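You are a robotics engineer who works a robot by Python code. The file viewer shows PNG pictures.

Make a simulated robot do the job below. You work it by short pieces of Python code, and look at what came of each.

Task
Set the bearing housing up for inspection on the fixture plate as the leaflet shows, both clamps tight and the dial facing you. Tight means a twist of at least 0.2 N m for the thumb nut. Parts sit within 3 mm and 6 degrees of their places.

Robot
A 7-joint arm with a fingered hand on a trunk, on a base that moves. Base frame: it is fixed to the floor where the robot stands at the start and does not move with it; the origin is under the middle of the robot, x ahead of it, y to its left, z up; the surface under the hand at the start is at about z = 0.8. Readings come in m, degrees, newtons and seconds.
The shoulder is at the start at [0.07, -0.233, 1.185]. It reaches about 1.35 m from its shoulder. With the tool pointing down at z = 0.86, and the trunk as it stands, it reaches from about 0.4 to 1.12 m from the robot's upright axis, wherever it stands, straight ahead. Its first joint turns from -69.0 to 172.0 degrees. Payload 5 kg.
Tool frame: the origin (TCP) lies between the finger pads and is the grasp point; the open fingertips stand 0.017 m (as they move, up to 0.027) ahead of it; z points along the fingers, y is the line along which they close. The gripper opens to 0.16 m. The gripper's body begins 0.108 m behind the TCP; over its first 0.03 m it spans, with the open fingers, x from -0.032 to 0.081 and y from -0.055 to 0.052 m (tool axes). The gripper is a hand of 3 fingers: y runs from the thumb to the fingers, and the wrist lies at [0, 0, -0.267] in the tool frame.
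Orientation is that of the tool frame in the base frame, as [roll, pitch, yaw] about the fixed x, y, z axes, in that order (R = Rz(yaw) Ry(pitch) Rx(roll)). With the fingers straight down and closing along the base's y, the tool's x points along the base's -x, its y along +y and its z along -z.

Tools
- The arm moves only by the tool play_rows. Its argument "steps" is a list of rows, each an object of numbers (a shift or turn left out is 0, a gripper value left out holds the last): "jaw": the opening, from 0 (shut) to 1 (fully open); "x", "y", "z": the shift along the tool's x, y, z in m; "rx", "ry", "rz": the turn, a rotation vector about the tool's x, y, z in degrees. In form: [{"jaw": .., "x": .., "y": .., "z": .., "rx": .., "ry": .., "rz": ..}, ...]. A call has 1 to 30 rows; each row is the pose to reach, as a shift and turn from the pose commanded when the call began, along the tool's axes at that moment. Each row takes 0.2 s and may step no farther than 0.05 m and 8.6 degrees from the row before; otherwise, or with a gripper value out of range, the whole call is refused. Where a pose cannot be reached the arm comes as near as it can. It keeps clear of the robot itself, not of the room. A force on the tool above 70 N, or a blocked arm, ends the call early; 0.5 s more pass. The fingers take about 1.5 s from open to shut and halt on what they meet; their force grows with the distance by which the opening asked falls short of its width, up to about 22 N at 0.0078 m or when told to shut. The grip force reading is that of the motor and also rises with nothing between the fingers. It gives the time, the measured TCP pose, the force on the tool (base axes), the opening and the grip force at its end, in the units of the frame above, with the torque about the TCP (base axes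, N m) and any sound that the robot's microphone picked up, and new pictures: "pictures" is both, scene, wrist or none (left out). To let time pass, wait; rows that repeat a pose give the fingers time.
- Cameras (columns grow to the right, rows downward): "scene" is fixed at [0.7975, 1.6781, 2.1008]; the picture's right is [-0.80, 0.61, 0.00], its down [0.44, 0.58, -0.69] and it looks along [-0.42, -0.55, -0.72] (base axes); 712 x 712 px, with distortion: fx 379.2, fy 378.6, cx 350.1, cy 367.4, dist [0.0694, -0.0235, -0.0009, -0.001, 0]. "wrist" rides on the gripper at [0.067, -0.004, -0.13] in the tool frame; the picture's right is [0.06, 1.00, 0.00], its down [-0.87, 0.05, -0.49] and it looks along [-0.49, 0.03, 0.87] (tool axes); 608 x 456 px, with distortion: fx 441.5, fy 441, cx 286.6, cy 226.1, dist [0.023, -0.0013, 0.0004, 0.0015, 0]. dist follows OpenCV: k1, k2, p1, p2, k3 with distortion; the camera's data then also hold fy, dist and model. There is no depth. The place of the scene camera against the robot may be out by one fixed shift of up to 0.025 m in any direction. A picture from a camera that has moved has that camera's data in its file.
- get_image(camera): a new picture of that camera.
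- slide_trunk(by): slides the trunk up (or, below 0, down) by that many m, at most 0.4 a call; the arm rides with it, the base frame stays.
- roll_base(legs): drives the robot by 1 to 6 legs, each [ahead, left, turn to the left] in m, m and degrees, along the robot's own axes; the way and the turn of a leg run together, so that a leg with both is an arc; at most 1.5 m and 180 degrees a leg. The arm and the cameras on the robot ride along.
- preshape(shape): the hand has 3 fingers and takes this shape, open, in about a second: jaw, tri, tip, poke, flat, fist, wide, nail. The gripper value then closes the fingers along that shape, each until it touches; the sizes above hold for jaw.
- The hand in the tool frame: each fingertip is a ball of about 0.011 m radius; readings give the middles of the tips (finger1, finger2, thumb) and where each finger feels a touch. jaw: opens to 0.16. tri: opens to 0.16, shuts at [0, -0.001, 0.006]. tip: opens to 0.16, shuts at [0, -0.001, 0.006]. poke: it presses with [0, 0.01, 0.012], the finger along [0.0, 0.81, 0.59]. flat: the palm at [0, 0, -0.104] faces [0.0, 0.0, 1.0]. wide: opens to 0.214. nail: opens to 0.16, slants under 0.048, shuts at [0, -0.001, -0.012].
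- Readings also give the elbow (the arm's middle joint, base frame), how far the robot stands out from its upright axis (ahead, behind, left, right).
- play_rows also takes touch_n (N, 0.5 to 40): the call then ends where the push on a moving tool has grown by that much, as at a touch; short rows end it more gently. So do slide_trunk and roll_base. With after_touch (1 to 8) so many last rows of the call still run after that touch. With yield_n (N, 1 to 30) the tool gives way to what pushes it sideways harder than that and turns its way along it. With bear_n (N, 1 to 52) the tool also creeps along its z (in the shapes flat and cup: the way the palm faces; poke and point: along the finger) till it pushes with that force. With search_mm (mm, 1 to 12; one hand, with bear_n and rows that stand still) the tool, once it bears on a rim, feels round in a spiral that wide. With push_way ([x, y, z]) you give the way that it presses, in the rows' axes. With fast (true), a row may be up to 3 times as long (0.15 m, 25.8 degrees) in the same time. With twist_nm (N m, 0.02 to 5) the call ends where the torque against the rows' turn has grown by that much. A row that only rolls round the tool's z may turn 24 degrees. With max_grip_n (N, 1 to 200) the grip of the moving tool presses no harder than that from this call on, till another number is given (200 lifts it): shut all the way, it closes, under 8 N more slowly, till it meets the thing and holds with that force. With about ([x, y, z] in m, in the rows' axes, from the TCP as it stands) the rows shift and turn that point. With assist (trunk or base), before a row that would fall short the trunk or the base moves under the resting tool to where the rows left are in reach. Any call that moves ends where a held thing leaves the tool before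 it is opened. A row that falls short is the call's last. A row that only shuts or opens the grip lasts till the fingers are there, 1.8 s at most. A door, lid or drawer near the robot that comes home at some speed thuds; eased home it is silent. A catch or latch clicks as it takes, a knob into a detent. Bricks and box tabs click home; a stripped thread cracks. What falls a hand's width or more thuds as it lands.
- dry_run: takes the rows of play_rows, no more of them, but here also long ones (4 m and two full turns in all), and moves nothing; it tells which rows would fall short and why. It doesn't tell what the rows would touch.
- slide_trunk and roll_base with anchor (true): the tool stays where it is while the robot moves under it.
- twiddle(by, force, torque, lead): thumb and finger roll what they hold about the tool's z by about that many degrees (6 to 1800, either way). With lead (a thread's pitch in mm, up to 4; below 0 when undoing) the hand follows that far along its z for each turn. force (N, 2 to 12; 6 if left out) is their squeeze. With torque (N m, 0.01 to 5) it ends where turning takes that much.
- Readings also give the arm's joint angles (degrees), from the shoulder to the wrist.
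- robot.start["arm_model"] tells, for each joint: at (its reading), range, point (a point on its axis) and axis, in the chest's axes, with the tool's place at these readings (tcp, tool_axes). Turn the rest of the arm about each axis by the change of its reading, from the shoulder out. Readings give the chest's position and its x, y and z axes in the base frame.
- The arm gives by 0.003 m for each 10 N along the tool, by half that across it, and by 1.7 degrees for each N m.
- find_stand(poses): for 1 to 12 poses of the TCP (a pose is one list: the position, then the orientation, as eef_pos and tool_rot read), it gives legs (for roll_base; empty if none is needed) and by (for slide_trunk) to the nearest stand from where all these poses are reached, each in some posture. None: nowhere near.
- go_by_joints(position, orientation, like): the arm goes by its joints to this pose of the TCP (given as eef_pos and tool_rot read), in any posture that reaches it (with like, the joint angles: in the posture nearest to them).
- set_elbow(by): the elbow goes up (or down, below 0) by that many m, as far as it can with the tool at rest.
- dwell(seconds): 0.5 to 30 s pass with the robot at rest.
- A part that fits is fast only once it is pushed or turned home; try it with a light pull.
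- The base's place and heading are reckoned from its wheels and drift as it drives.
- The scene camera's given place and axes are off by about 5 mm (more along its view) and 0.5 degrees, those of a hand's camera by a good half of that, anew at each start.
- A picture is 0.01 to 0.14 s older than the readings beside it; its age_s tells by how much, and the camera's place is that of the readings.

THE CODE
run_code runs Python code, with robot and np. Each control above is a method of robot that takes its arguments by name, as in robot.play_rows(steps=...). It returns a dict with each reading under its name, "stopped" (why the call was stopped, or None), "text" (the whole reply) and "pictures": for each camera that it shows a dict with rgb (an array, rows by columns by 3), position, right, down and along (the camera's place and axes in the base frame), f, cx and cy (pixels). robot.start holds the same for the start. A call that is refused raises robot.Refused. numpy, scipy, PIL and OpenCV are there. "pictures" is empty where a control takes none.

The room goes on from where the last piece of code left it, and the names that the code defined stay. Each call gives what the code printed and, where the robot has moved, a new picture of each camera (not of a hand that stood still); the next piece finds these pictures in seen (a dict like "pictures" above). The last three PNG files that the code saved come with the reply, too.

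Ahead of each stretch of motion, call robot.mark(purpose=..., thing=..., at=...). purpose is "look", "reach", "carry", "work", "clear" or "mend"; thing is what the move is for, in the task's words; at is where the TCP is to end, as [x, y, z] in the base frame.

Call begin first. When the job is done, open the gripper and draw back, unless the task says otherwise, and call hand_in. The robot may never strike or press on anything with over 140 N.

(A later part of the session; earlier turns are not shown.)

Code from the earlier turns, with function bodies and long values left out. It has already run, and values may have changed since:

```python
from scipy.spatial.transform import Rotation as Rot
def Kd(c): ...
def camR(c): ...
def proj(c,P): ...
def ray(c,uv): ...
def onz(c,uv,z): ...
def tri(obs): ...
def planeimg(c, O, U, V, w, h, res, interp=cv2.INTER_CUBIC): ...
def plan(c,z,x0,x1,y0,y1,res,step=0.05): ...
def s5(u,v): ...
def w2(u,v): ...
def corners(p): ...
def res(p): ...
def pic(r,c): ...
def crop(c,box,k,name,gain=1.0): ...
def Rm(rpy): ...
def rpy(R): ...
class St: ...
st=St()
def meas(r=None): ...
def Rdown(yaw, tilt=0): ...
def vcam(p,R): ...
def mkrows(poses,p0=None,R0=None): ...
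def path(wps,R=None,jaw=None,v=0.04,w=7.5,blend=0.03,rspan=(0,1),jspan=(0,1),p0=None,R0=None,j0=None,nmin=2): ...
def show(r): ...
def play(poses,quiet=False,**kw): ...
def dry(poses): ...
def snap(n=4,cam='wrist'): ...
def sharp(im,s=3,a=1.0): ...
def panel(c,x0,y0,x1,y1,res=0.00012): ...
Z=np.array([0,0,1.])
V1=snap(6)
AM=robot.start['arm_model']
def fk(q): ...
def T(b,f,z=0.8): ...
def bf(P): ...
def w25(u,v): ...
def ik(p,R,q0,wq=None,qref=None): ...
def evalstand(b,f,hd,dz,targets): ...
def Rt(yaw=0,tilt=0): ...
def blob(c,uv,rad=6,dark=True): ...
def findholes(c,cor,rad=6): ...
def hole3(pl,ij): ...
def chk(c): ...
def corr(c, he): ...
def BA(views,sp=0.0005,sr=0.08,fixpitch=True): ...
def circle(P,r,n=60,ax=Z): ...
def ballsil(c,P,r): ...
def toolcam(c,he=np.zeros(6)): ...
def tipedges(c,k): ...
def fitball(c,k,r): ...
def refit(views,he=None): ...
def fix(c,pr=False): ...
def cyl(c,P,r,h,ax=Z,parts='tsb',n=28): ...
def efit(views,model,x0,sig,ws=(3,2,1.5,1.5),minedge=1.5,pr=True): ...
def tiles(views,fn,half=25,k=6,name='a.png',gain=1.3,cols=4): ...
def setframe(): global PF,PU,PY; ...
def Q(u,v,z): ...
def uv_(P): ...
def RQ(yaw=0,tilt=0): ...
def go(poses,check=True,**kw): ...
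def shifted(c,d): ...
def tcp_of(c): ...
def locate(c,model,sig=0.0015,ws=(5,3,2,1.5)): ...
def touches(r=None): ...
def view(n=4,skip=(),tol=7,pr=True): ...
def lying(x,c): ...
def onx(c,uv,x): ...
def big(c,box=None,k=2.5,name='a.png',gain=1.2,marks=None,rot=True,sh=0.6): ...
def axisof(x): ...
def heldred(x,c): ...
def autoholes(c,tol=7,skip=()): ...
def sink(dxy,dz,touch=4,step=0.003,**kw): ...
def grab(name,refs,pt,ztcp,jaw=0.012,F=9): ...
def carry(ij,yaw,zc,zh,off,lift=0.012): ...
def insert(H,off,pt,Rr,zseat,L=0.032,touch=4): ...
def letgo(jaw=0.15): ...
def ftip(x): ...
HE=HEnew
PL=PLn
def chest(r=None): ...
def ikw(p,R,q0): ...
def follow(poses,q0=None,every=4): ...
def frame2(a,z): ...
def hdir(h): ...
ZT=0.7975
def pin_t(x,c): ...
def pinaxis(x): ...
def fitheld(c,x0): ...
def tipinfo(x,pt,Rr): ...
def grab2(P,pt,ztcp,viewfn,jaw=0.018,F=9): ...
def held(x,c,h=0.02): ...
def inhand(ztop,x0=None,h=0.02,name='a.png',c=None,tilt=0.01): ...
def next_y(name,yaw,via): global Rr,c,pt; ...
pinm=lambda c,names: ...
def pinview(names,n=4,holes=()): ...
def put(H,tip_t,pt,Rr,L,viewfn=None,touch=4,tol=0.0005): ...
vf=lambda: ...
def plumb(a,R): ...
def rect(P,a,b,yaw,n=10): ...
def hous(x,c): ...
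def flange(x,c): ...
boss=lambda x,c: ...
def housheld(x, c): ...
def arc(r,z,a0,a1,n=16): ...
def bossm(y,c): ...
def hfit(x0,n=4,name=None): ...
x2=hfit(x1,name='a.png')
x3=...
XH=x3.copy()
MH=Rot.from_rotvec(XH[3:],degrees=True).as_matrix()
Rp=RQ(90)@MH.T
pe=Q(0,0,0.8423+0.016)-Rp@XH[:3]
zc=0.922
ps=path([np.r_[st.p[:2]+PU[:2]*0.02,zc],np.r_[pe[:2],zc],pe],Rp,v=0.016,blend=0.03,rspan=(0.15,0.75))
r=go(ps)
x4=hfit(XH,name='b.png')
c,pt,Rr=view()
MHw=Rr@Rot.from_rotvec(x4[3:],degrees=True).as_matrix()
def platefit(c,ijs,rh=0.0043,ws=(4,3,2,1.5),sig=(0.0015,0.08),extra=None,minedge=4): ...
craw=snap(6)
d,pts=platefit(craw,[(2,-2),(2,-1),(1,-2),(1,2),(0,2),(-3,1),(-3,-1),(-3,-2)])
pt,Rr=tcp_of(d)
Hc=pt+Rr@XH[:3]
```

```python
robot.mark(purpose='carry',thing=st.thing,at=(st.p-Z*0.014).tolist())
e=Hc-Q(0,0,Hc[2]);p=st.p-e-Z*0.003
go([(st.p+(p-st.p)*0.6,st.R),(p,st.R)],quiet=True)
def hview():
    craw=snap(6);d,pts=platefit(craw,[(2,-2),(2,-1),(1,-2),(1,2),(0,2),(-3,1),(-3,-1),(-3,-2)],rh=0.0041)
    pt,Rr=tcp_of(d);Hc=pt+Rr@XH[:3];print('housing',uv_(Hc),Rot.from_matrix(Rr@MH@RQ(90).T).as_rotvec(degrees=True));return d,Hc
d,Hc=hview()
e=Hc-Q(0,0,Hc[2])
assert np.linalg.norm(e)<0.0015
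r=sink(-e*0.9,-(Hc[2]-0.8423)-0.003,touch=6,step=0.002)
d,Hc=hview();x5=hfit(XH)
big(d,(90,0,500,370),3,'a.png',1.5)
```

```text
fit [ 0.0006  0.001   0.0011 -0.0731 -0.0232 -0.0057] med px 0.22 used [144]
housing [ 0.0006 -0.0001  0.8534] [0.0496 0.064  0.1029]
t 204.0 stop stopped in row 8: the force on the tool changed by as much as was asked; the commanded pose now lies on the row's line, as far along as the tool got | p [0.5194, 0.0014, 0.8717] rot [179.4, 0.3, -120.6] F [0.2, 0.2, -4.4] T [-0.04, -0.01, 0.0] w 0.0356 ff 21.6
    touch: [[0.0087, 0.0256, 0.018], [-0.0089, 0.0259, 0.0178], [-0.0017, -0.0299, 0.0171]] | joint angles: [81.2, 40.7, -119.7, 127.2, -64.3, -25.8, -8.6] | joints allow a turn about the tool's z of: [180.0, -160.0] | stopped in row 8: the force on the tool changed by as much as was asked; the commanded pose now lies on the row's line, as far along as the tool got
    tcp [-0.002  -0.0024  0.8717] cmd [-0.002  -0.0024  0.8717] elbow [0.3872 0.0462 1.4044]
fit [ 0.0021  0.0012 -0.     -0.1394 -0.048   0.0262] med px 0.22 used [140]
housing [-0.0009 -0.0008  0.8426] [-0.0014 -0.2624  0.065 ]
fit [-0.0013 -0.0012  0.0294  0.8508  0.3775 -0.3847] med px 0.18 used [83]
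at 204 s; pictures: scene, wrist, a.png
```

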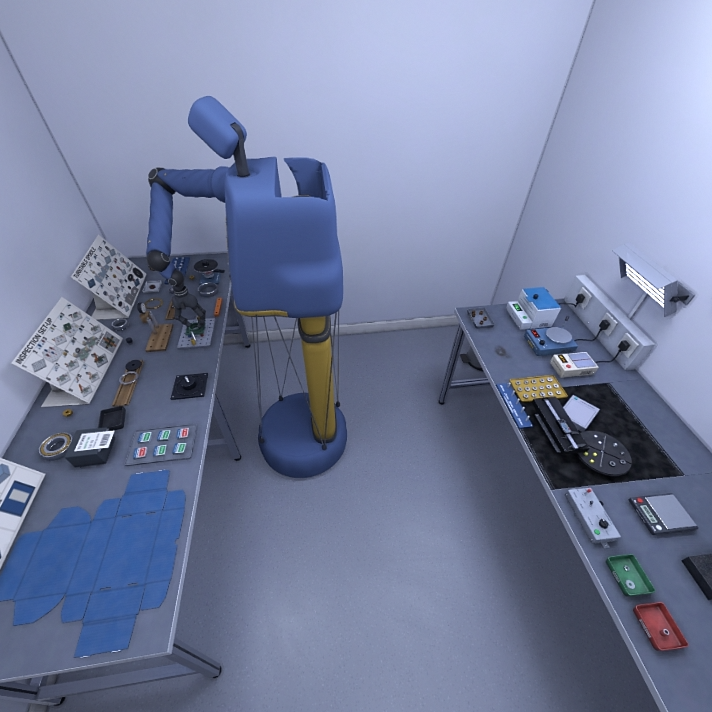

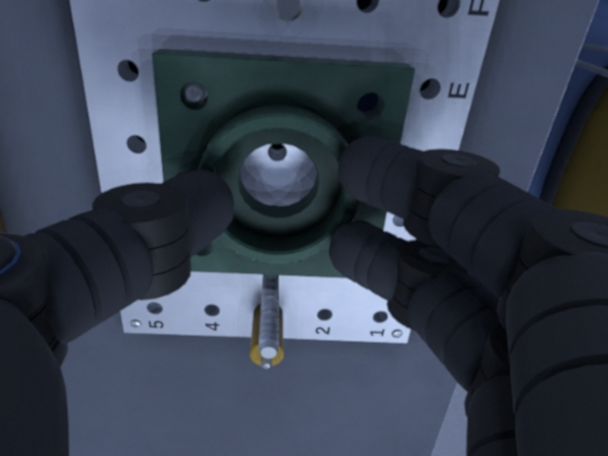

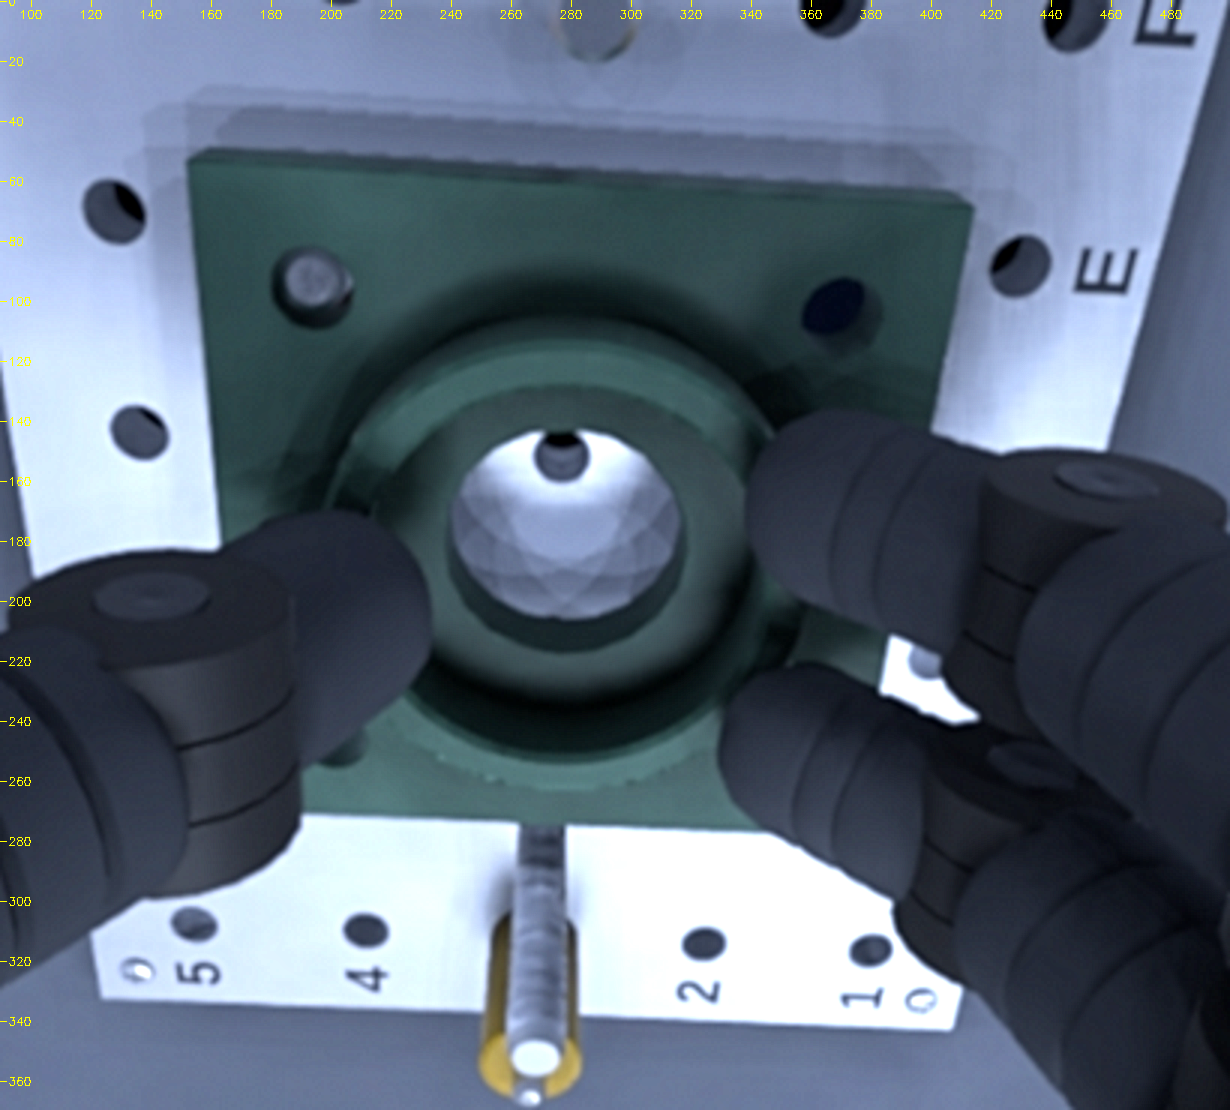

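```python
r=go([(st.p-Z*0.001,st.R),(st.p-Z*0.0025,st.R),(st.p-Z*0.0025,st.R),(st.p-Z*0.0025,st.R)])
robot.mark(purpose='clear',thing=st.thing,at=(st.p+Z*0.07).tolist())
p0=st.p.copy()
r=go([(p0,st.R,0.36)]+path([p0+Z*0.07],RQ(90),jaw=0.5,j0=0.36,v=0.025))
c,pt,Rr=view()
xf=efit([c],flange,[0,0,0,0.8423],[.002,.002,2,.002],ws=(4,3,2,1.5))
big(c,(100,0,500,330),3,'a.png',1.5,marks=flange(xf,c))
big(V1,None,2.5,'b.png',1.6)
s=snap(8,'scene');big(s,(60,230,260,430),6,'c.png',1.6)
```

```text
t 204.9 stop None | p [0.5194, 0.0016, 0.8714] rot [179.3, 0.4, -120.7] F [-0.7, 0.1, 3.2] T [-0.15, -0.18, -0.01] w 0.0355 ff 21.8
    mean force: [0.25, -1.48, 3.41] | touch: [[0.0081, 0.0264, 0.0184], [-0.0091, 0.0261, 0.0186], [-0.0011, -0.0297, 0.0171]] | joint angles: [81.2, 40.8, -119.7, 127.1, -64.2, -25.6, -8.7] | joints allow a turn about the tool's z of: [180.0, -160.0]
    tcp [-0.0021 -0.0025  0.8714] cmd [-0.002  -0.0024  0.8692] elbow [0.3872 0.0462 1.4044]
t 207.2 stop None | p [0.5155, -0.0, 0.939] rot [179.8, 0.2, -120.6] F [-0.5, -0.2, 0.0] T [0.03, -0.03, -0.01] w 0.079 ff 0.1
    joint angles: [86.9, 41.7, -117.8, 133.0, -68.8, -21.8, -3.0] | joints allow a turn about the tool's z of: [170.0, -170.0]
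    tcp [ 0.0012 -0.0051  0.939 ] cmd [-0.002  -0.0024  0.9392] elbow [0.3957 0.0447 1.4561]
13 holes
pose fix [ 0.5397 -1.4672 -0.416  -0.0638 -0.1622  0.0325] res px 0.07765202394509388
seen tcp [ 0.0013 -0.0045  0.9389] tilt [ 0.1851  0.0349 -0.1039] cmd [-0.002  -0.0024  0.9392] meas [ 0.0012 -0.0051  0.939 ]
fit [-0.0014 -0.0005 -0.0283  0.8415] med px 0.15 used [87]
at 207 s; pictures: scene, wrist, a.png, b.png, c.png
```

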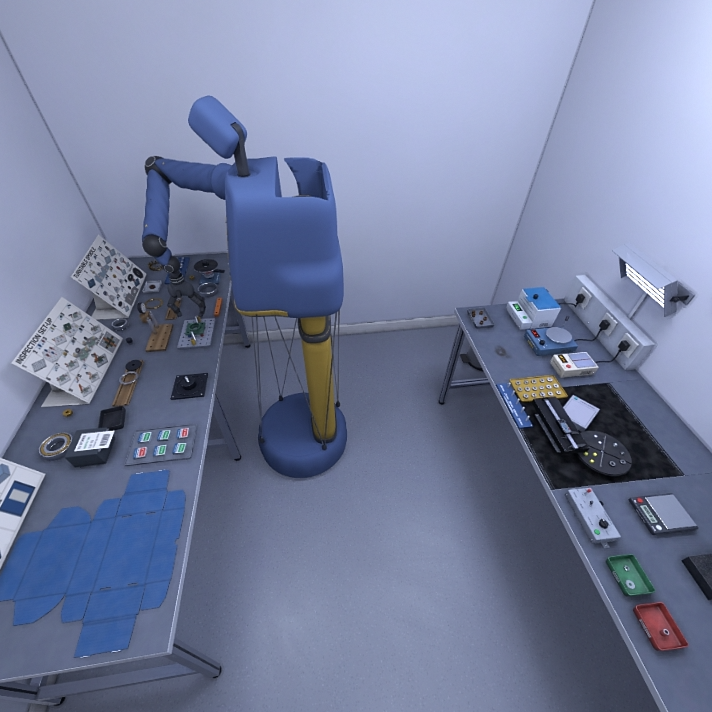

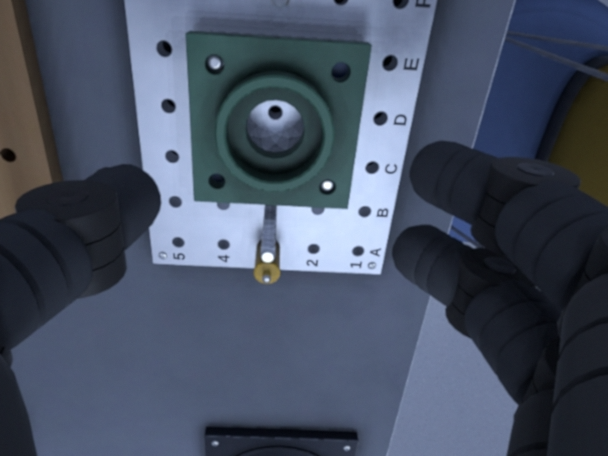

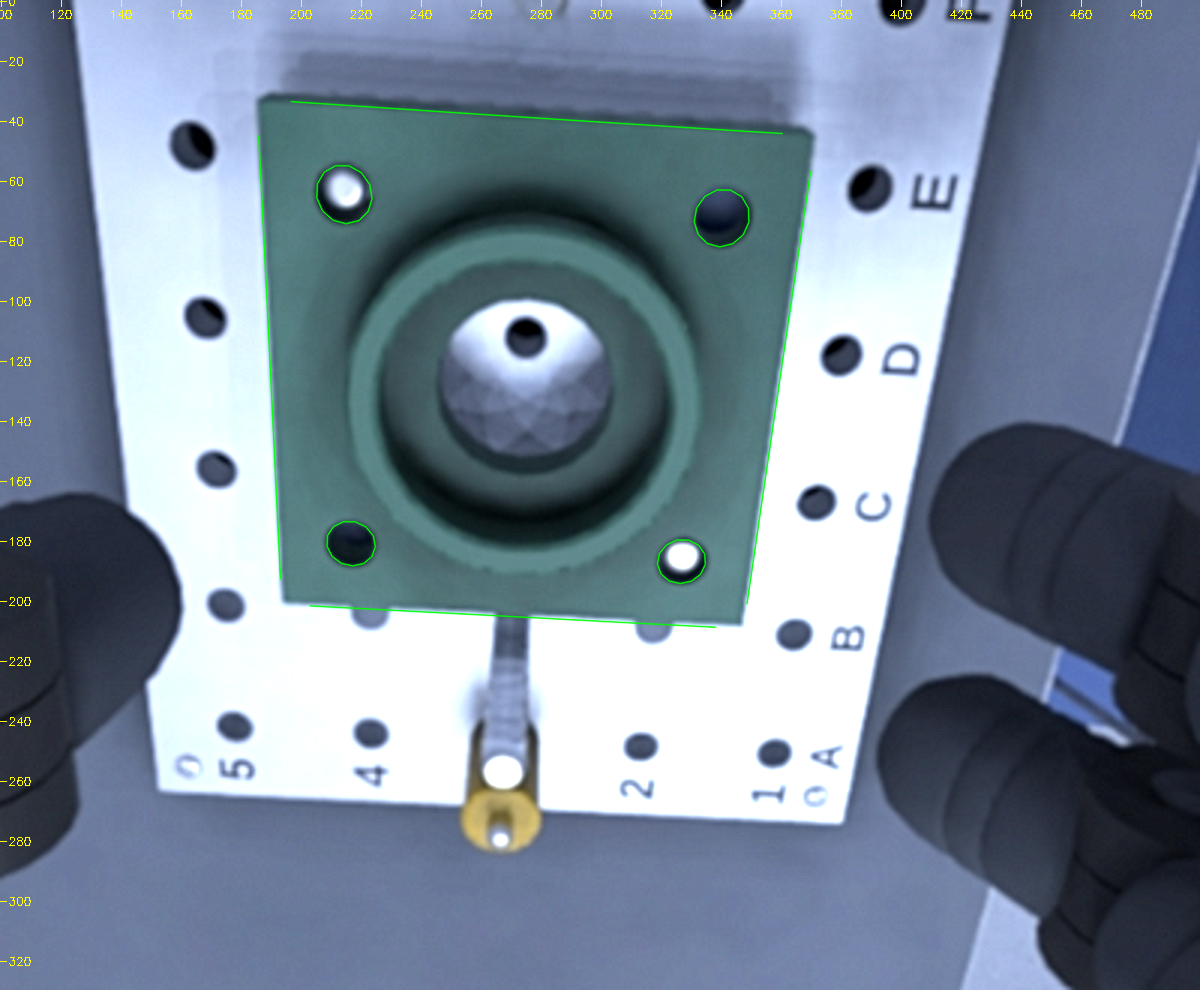

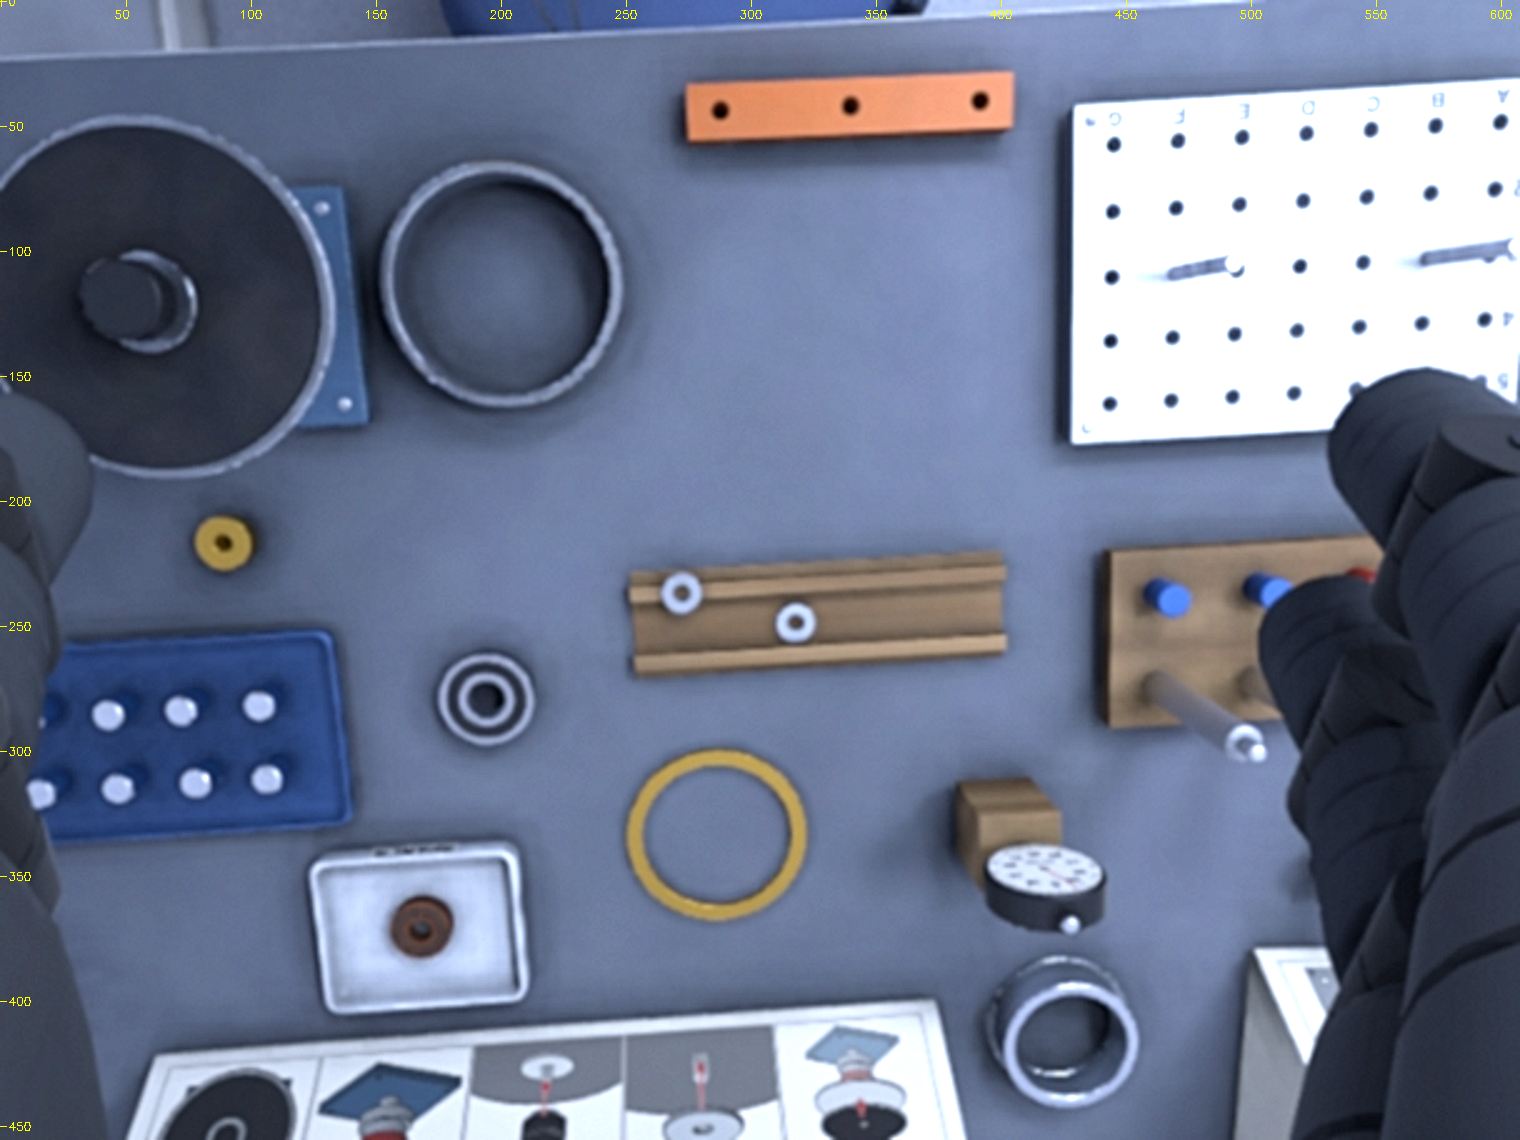

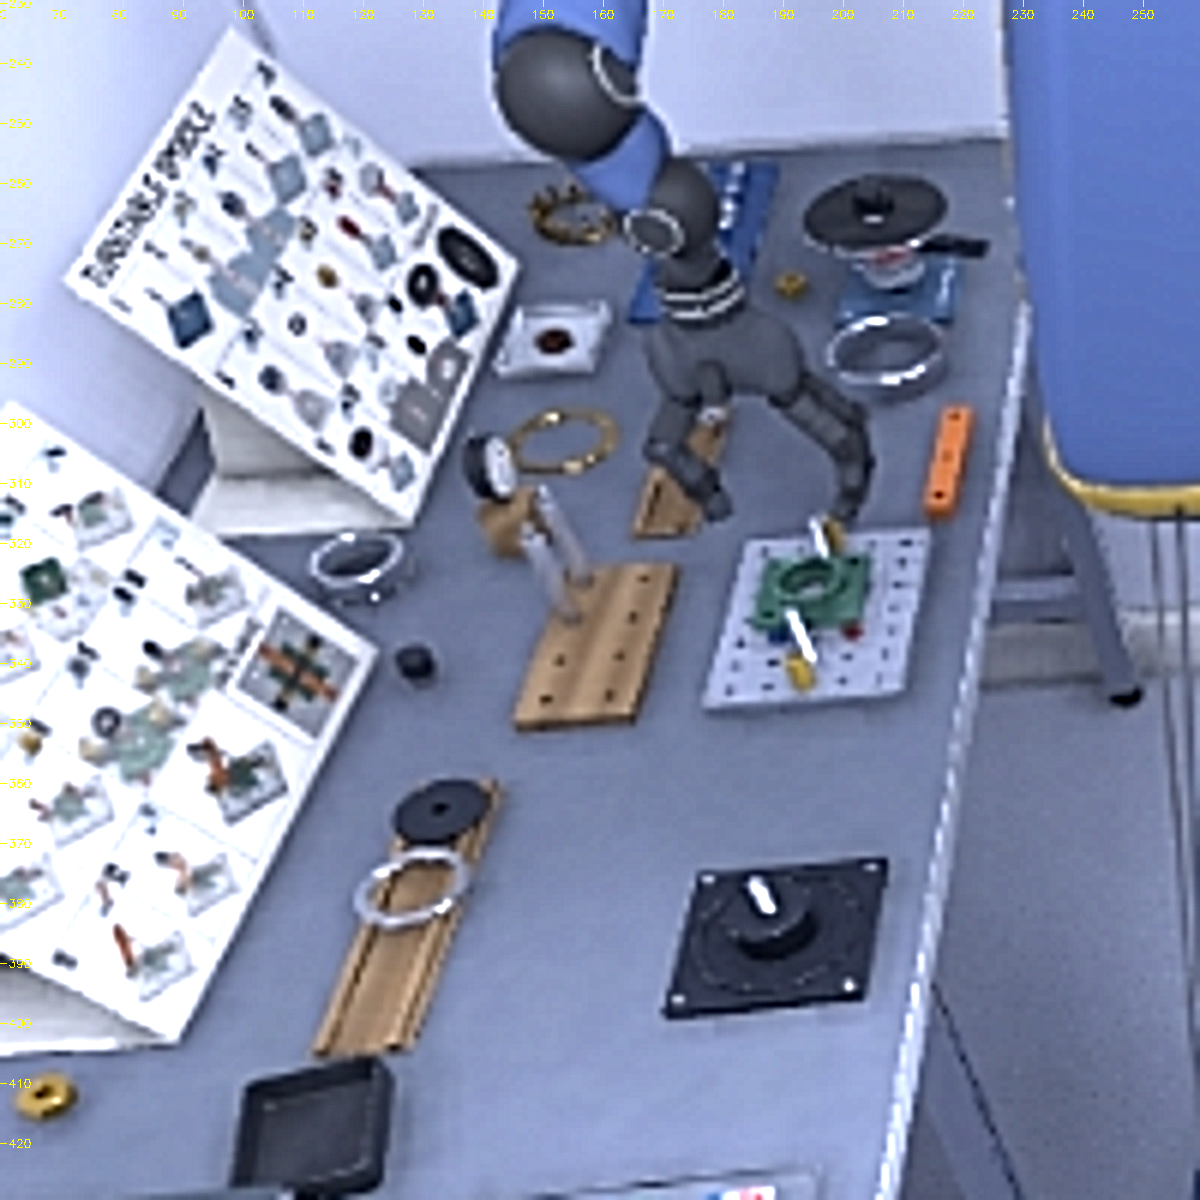

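```python
HOUS=xf.copy()
s=snap(24,'scene');SC=s
g=dict(s);g['rgb']=(255*(s['rgb']/255.)**0.55).astype(np.uint8)
big(g,(30,390,150,480),10,'a.png',1.1)
big(g,(135,240,240,310),11,'b.png',1.1)
for px in [(219,270),(213,270),(224,271),(205,265),(205,257),(112,417),(100,430),(95,300),(96,315)]:
    print(px,np.round(uv_(onz(s,np.array(px,float),ZT+0.004)),3))
print(np.round(proj(s,Q(0.0,0.0,0.8415)),1))
```

```text
(219, 270) [ 0.568 -0.053  0.801]
(213, 270) [ 0.572 -0.017  0.801]
(224, 271) [ 0.554 -0.084  0.801]
(205, 265) [0.634 0.039 0.801]
(205, 257) [0.731 0.052 0.801]
(112, 417) [-0.522  0.247  0.801]
(100, 430) [-0.583  0.273  0.801]
(95, 300) [0.321 0.578 0.801]
(96, 315) [0.183 0.53  0.802]
[193.3 324.6]
at 207 s; pictures: a.png, b.png
```

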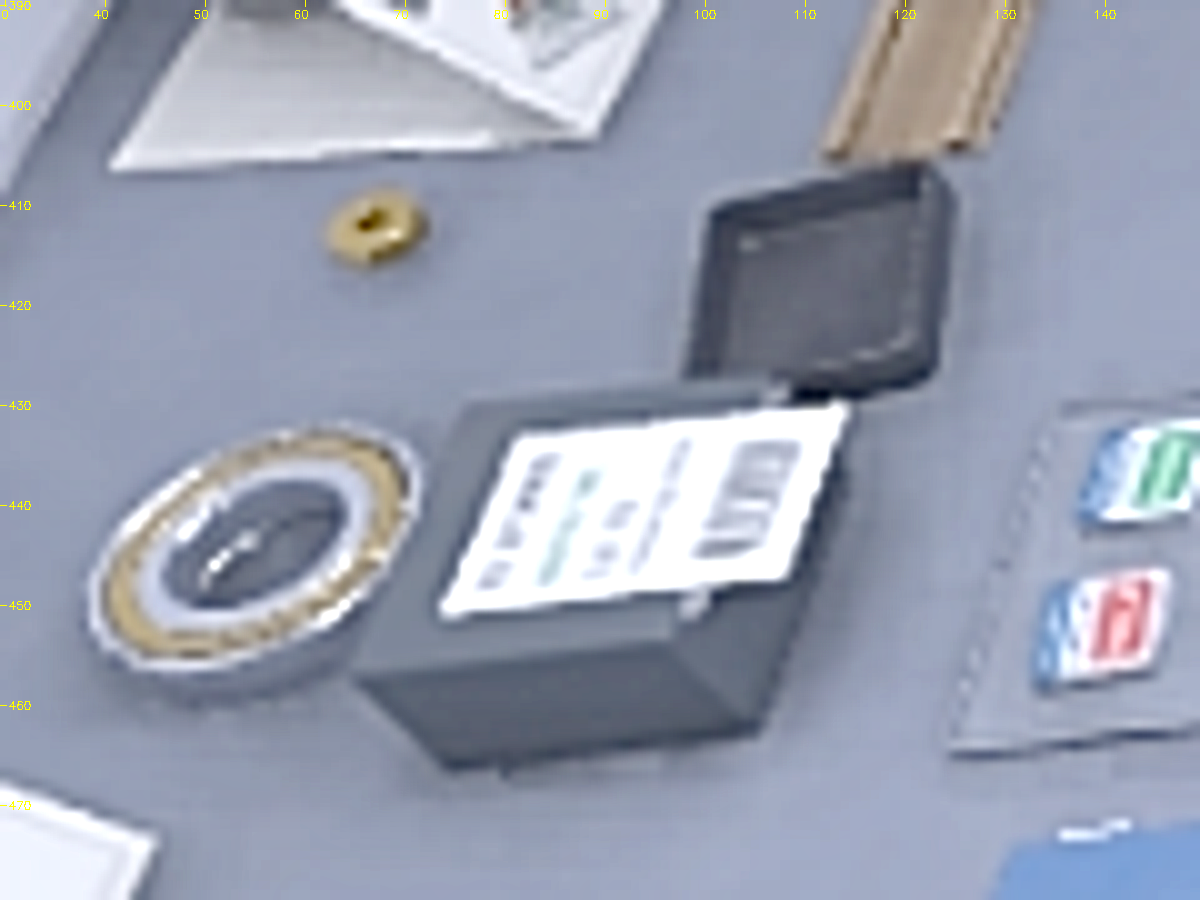

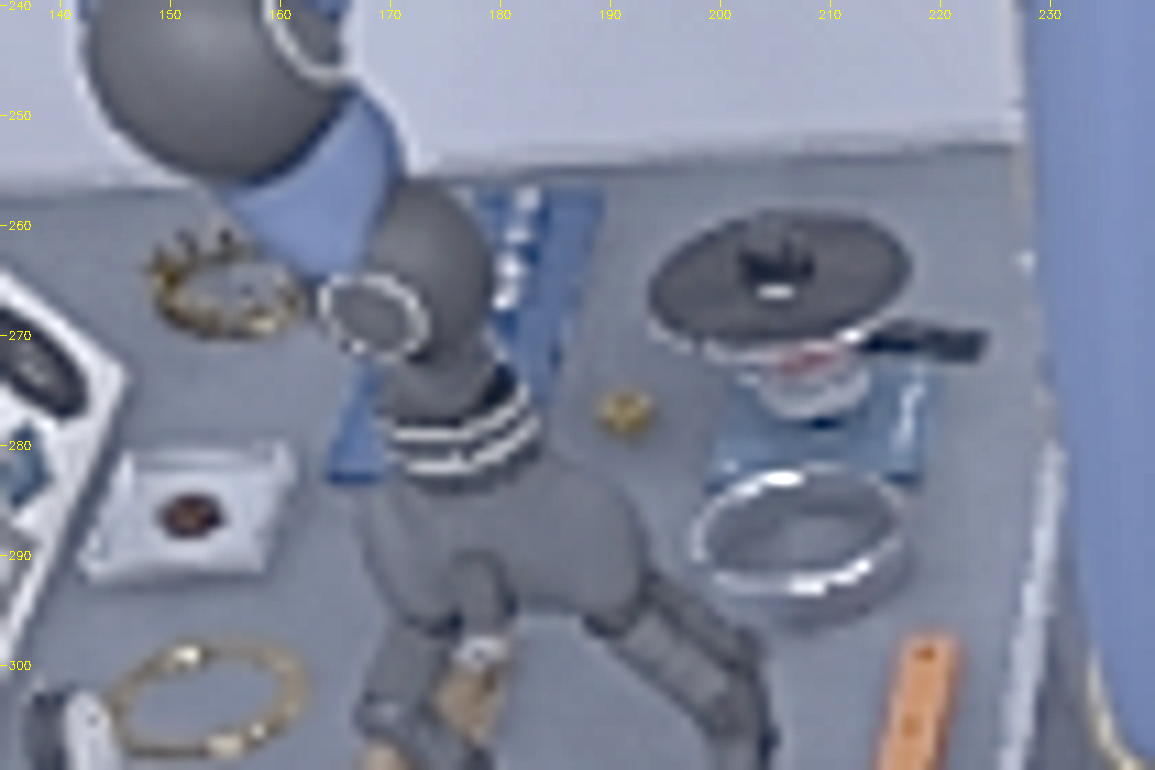

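```python
ps=path([Q(0.25,-0.05,1.0),Q(0.60,-0.07,1.0)],RQ(0),jaw=1.0,rspan=(0,0.8))
print(len(ps),robot.dry_run(steps=mkrows(ps))['text'])
print(uv_(np.array([0.2086,0.4086,0])),bf(Q(0.6,0,0)),bf(Q(0,0,0)))
```

```text
17 every row is in reach
fingertips at the last pose, as now bent (base frame): [[0.166, -0.431, 0.996], [0.192, -0.447, 0.996], [0.127, -0.527, 0.997]]
[-0.1944 -0.4772  0.    ] [0.6004 0.0275 0.    ] [0.001  0.0012 0.    ]
at 207 s; pictures: scene, wrist
```

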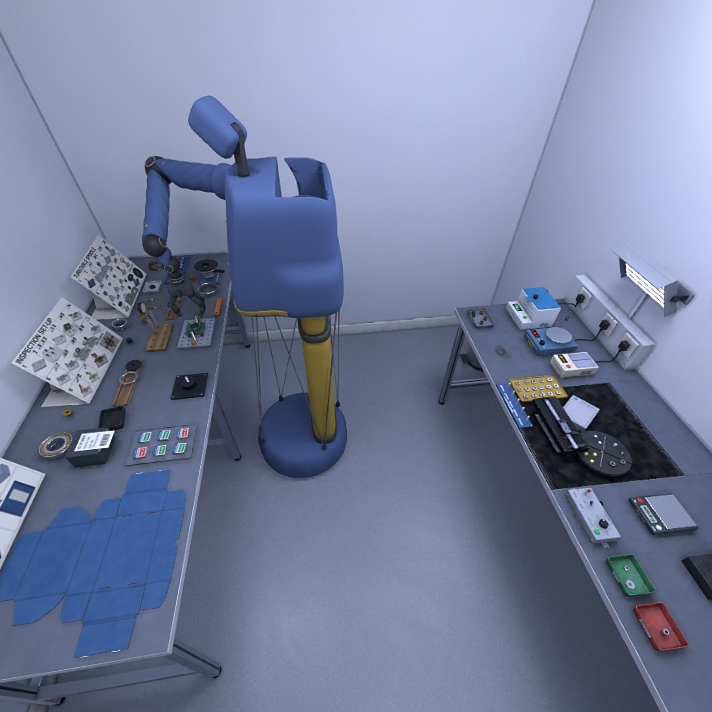

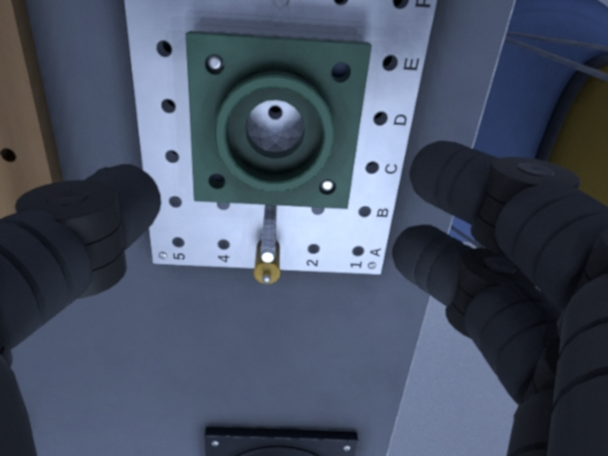

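```python
q=follow(ps,every=2)
ps2=path([Q(0.62,-0.04,0.80)],RQ(0),p0=ps[-1][0],R0=RQ(0))
q=follow(ps2,q,every=2)
print([ (j['range']) for j in AM['joints']] if 'joints' in AM else AM.keys())
# the turntable's disc from the scene and the early overhead picture
off=np.array([2.2,4.0])
print(tri([(V1,np.array([48.,120.])),(s,np.array([205.,262.5])-off)]))
P,_=tri([(V1,np.array([62.,118.])),(s,np.array([205.4,265.2])-off)]);print(uv_(P),_)
for px in [(132,125),(55,46),(70,190)]:print(uv_(onz(V1,np.array(px,float),P[2])))
```

```text
0 [  87.   44. -118.  133.  -69.  -22.   -2.] err 0.0 [0.4115 0.0348 1.4555]
2 [  89.   54. -119.  136.  -69.  -21.    3.] err 0.0 [ 0.4821 -0.0315  1.4713]
4 [  92.   65. -119.  137.  -70.  -19.    8.] err 0.0 [ 0.5482 -0.1231  1.485 ]
6 [  95.   77. -119.  136.  -72.  -16.   11.] err 0.0 [ 0.5939 -0.2251  1.4903]
8 [  96.   86. -118.  132.  -73.  -14.   13.] err 0.0 [ 0.6157 -0.314   1.4854]
10 [  98.   93. -117.  126.  -74.  -11.   15.] err 0.0 [ 0.6221 -0.38    1.4787]
12 [  98.   98. -116.  118.  -75.   -9.   18.] err 0.0 [ 0.622  -0.4238  1.473 ]
14 [  99.  100. -114.  110.  -76.   -7.    8.] err 0.0 [ 0.6205 -0.4475  1.47  ]
16 [  99.  101. -114.  104.  -76.   -5.    2.] err 0.0 [ 0.62   -0.4532  1.4694]
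0 [  98.  100. -115.  103.  -73.   -5.    2.] err 0.0 [ 0.6206 -0.4465  1.4702]
2 [  95.   96. -122.   99.  -63.   -5.    1.] err 0.0 [ 0.6224 -0.4083  1.4733]
4 [  89.   89. -128.   93.  -51.   -2.    2.] err 0.0 [ 0.6199 -0.3507  1.4713]
6 [  85.   85. -130.   89.  -44.    0.    4.] err 0.0 [ 0.6144 -0.311   1.4636]
dict_keys(['at', 'range', 'point', 'axis', 'slides', 'tcp', 'tool_axes'])
(array([ 0.264 , -0.4326,  0.9224]), [array([1.5, 2. ]), array([ 0.3, -0.2])])
[ 0.4932 -0.0026  0.9106] [array([2.3, 3.1]), array([ 0.5, -0.3])]
[0.4287 0.0039 0.9106]
[ 0.492  -0.0714  0.9106]
[0.4969 0.0644 0.9106]
at 207 s; pictures: none, as the robot has not moved
```

```python
st.thing='strap clamp'
robot.mark(purpose='reach',thing=st.thing,at=Q(0.61,-0.04,0.80).tolist())
st.r=robot.preshape(shape='nail');st.jaw=1.0
ps=path([Q(0.25,-0.05,1.0),Q(0.60,-0.06,1.0)],RQ(0),rspan=(0,0.8),blend=0.1)
r=go(ps)
c=snap(4);K1=corr(c,HE)
big(K1,None,2.5,'a.png',1.5)
```

```text
t 212.6 stop None | p [0.1624, -0.4877, 1.0004] rot [-179.9, -0.3, 149.3] F [0.1, -0.2, 0.1] T [-0.01, -0.03, -0.03] w 0.1598 ff 0.1
    joint angles: [95.5, 99.6, -110.1, 104.7, -76.3, -5.0, 4.0] | joints allow a turn about the tool's z of: [170.0, -170.0]
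    tcp [ 0.6007 -0.0609  1.0004] cmd [ 0.6  -0.06  1.  ] elbow [ 0.6157 -0.4444  1.4703]
at 213 s; pictures: scene, wrist, a.png
```

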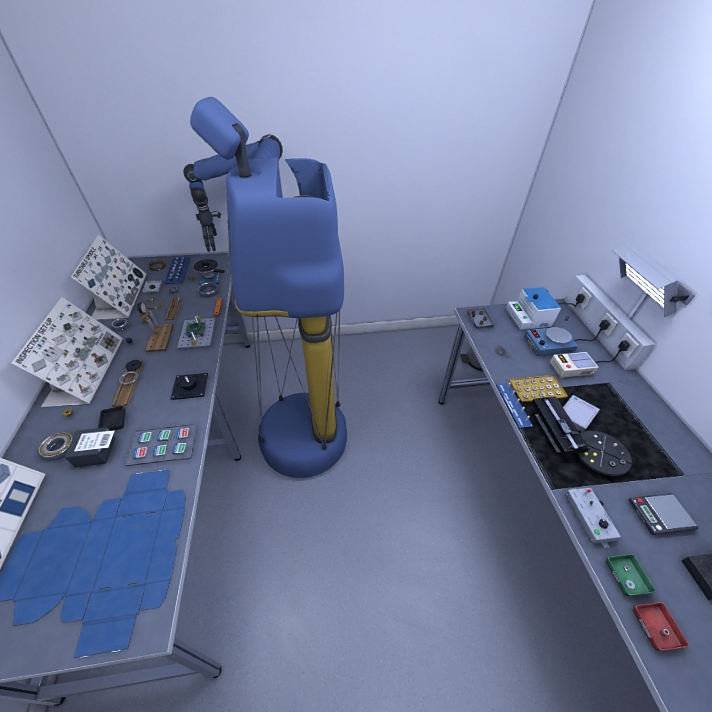

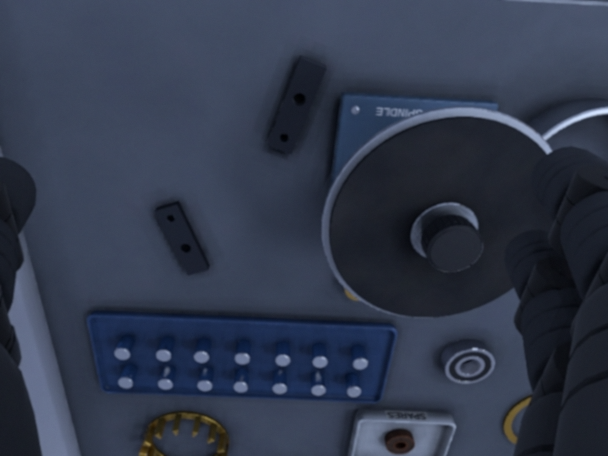

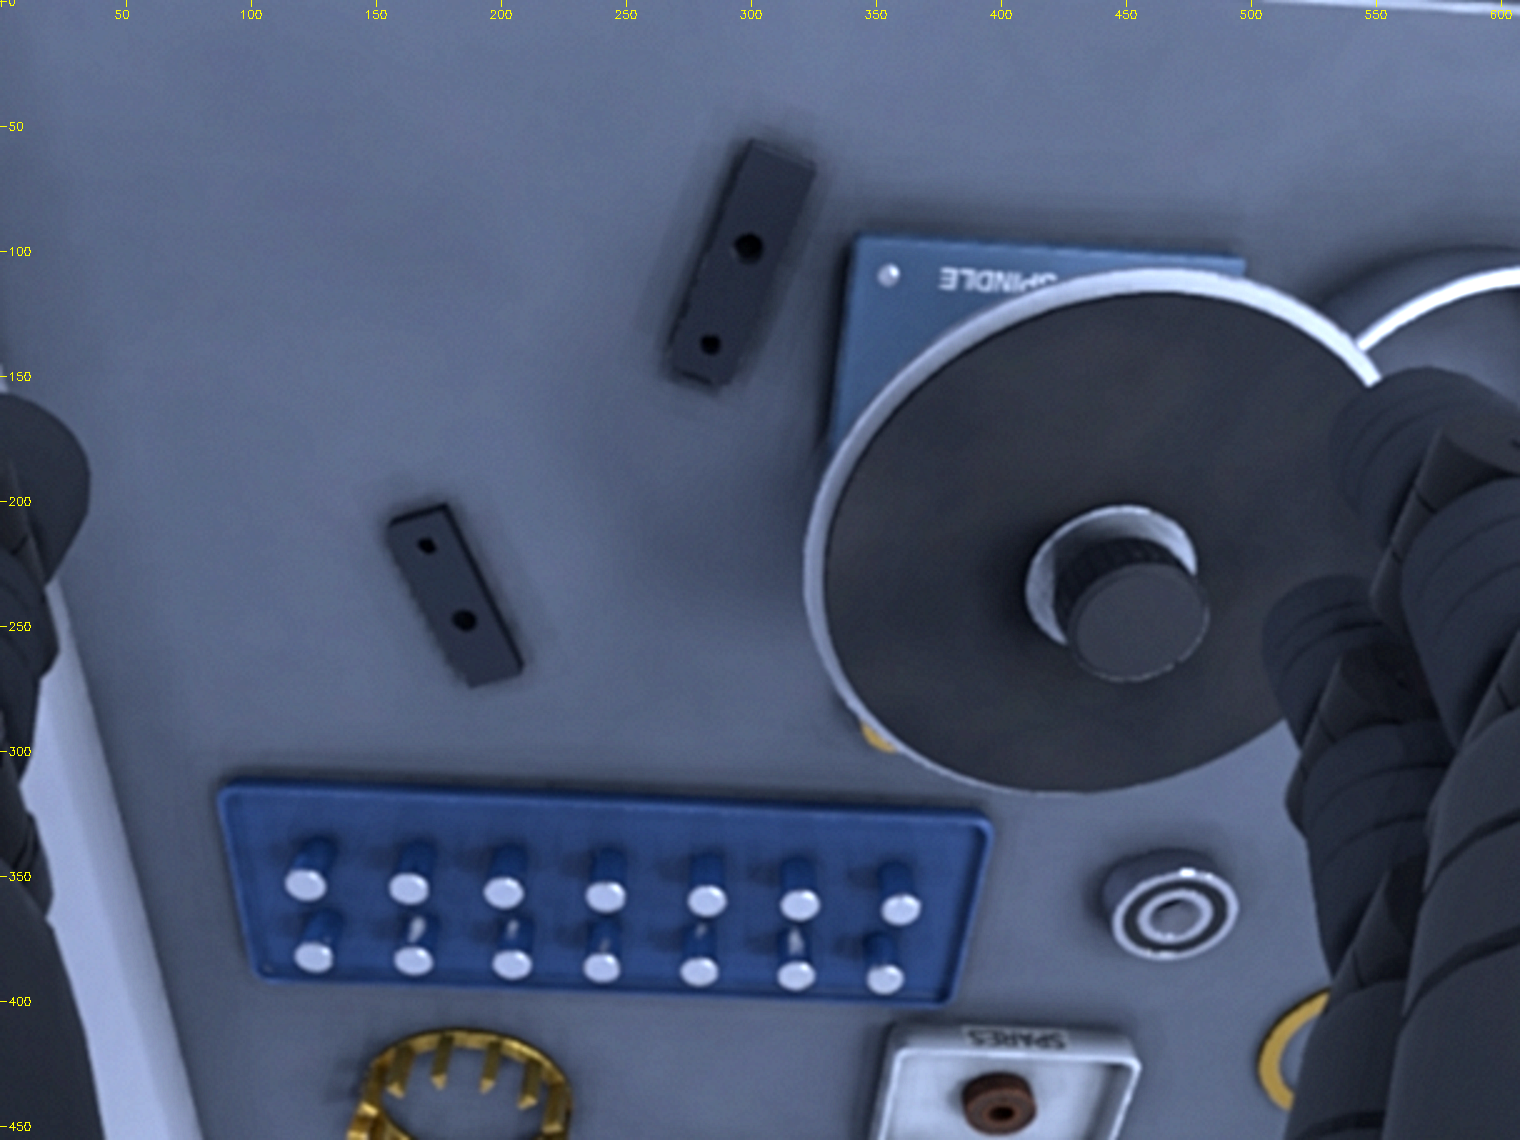

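```python
zt=ZT+0.008
for n,px in dict(s1mid=(299.3,98.3),s1heel=(283.8,137.4),s1c1=(300.5,55),s1c2=(325.5,65.5),s1c3=(291,155),s1c4=(268,147),s2mid=(185.3,248),s2heel=(170.6,217.6),s2c1=(155,209),s2c2=(178,202),s2c3=(208,268),s2c4=(187,274.5)).items():
    print(n,np.round(uv_(onz(K1,np.array(px),zt)),4))
for px in [(25,238),(55,350),(80,455)]:print('table edge',uv_(onz(K1,np.array(px,float),ZT)))
for px in [(8,300),(22,380),(40,455)]:print('wall edge?',uv_(onz(K1,np.array(px,float),ZT)))
for px in [(343,93),(497,103),(333,170)]:print('blue base',uv_(onz(K1,np.array(px,float),ZT+0.01)))
P,e=tri([(V1,np.array([48.,120.])),(K1,np.array([454.5,248.5]))]);print('knob',uv_(P),e)
def discm(x,c): return [circle(Q(x[0],x[1],x[2]),x[3],60)]
for z in (0.89,0.90,0.91):print(z,[np.round(uv_(onz(K1,np.array(px,float),z)),3) for px in [(326,230),(470,113),(435,316)]],[np.round(uv_(onz(V1,np.array(px,float),z)),3) for px in [(132,125),(55,46),(70,190)]])
g=dict(K1);g['rgb']=(255*(K1['rgb']/255.)**0.6).astype(np.uint8)
big(g,(140,40,360,290),5,'a.png',1.5)
```

```text
s1mid [ 0.5906 -0.0537  0.8055]
s1heel [ 0.5999 -0.0245  0.8055]
s1c1 [ 0.5919 -0.0825  0.8055]
s1c2 [ 0.5743 -0.0768  0.8055]
s1c3 [ 0.5936 -0.0111  0.8055]
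s1c4 [ 0.6113 -0.0163  0.8055]
s2mid [0.6779 0.0773 0.8055]
s2heel [0.6884 0.0487 0.8055]
s2c1 [0.7005 0.0415 0.8055]
s2c2 [0.6816 0.034  0.8055]
s2c3 [0.6592 0.0968 0.8055]
s2c4 [0.6778 0.1048 0.8055]
table edge [0.8159 0.0805 0.7975]
table edge [0.8151 0.2104 0.7975]
table edge [0.8169 0.3772 0.7975]
wall edge? [0.8463 0.1493 0.7975]
wall edge? [0.8568 0.2549 0.7975]
wall edge? [0.8632 0.3793 0.7975]
blue base [ 0.5603 -0.0596  0.8075]
blue base [ 0.451  -0.0589  0.8075]
blue base [ 0.5607 -0.0017  0.8075]
knob [ 0.5045 -0.0036  0.9188] [array([-0.,  0.]), array([ 0.1, -0.1])]
0.89 [array([0.572, 0.005, 0.89 ]), array([ 0.503, -0.07 ,  0.89 ]), array([0.491, 0.068, 0.89 ])] [array([0.435, 0.003, 0.89 ]), array([ 0.501, -0.076,  0.89 ]), array([0.506, 0.066, 0.89 ])]
0.9 [array([ 0.573, -0.   ,  0.9  ]), array([ 0.508, -0.073,  0.9  ]), array([0.496, 0.06 , 0.9  ])] [array([0.432, 0.003, 0.9  ]), array([ 0.497, -0.074,  0.9  ]), array([0.502, 0.065, 0.9  ])]
0.91 [array([ 0.575, -0.006,  0.91 ]), array([ 0.512, -0.075,  0.91 ]), array([0.5  , 0.051, 0.91 ])] [array([0.429, 0.004, 0.91 ]), array([ 0.492, -0.072,  0.91 ]), array([0.497, 0.064, 0.91 ])]
at 213 s; pictures: a.png
```

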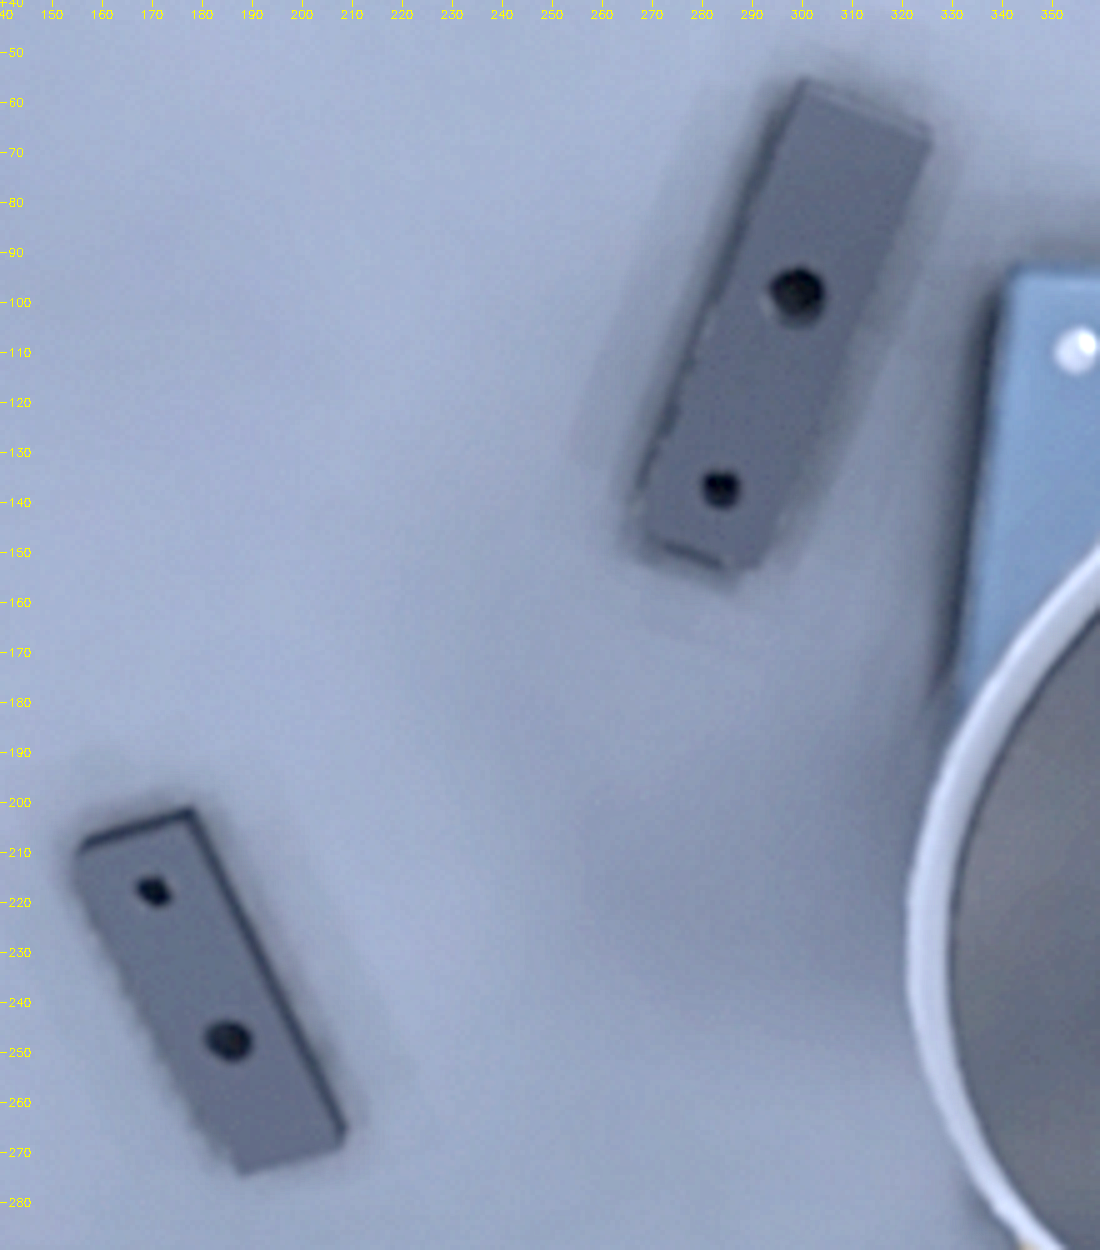

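```python
SD=dict(ln=0.0272,lh=0.0408,w=0.0094,rm=0.0043,rh=0.003)
def strapm(x,c,z=None,parts='eh'):
    u,v,h=x[:3];z=x[3] if z is None else z
    a=hdir(h);M=Q(u,v,z);L=[]
    if 'e' in parts:L+=rect(M+a*(SD['lh']-SD['ln'])/2,SD['w'],(SD['lh']+SD['ln'])/2,h)
    if 'h' in parts:L+=[circle(M,SD['rm'],14),circle(M+a*0.03,SD['rh'],12)]
    return L
S1=efit([K1],strapm,[0.5906,-0.0537,-17.6,0.8055],[.002,.002,2,.00001],ws=(2,1.5))
S2=efit([K1],strapm,[0.6779,0.0773,200.2,0.8055],[.002,.002,2,.00001],ws=(2,1.5))
Rs=RQ(S1[2]);Gh=Q(S1[0],S1[1],0.8055)+hdir(S1[2])*0.015
pt_=Gh-Rs@np.array([0,0.091,0.016])
print(uv_(pt_))
robot.mark(purpose='reach',thing=st.thing,at=pt_.tolist())
ps=path([np.r_[pt_[:2],0.95],np.r_[pt_[:2],0.865]],Rs,rspan=(0,0.55),v=0.03)
follow(ps)
r=go(ps)
c=snap(6);K2=corr(c,HE)
big(K2,None,2.5,'a.png',1.8,marks=strapm(S1,K2)+strapm(S2,K2))
```

```text
fit [  0.5906  -0.0536 -17.7878   0.8055] med px 0.50 used [64]
fit [  0.6776   0.0769 200.7654   0.8055] med px 0.35 used [57]
[ 0.6818 -0.0671  0.8215]
0 [  95.   99. -111.  103.  -74.   -4.    4.] err 0.0 [ 0.6253 -0.4416  1.4714]
4 [  92.   96. -118.   91.  -64.   -1.   12.] err 0.0 [ 0.6263 -0.4149  1.4711]
7 [  88.   92. -123.   88.  -55.    1.   13.] err 0.0 [ 0.6257 -0.3808  1.4686]
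t 214.6 stop None | p [0.1149, -0.5538, 0.8659] rot [-179.7, -0.2, 131.3] F [-0.3, 0.5, 1.0] T [0.02, 0.02, 0.01] w 0.1598 ff 0.1
    joint angles: [90.6, 93.0, -125.2, 88.7, -55.6, 0.0, 13.1] | joints allow a turn about the tool's z of: [160.0, -180.0]
    tcp [ 0.6818 -0.0681  0.8659] cmd [ 0.6818 -0.0671  0.865 ] elbow [ 0.6183 -0.3857  1.4743]
at 215 s; pictures: scene, wrist, a.png
```

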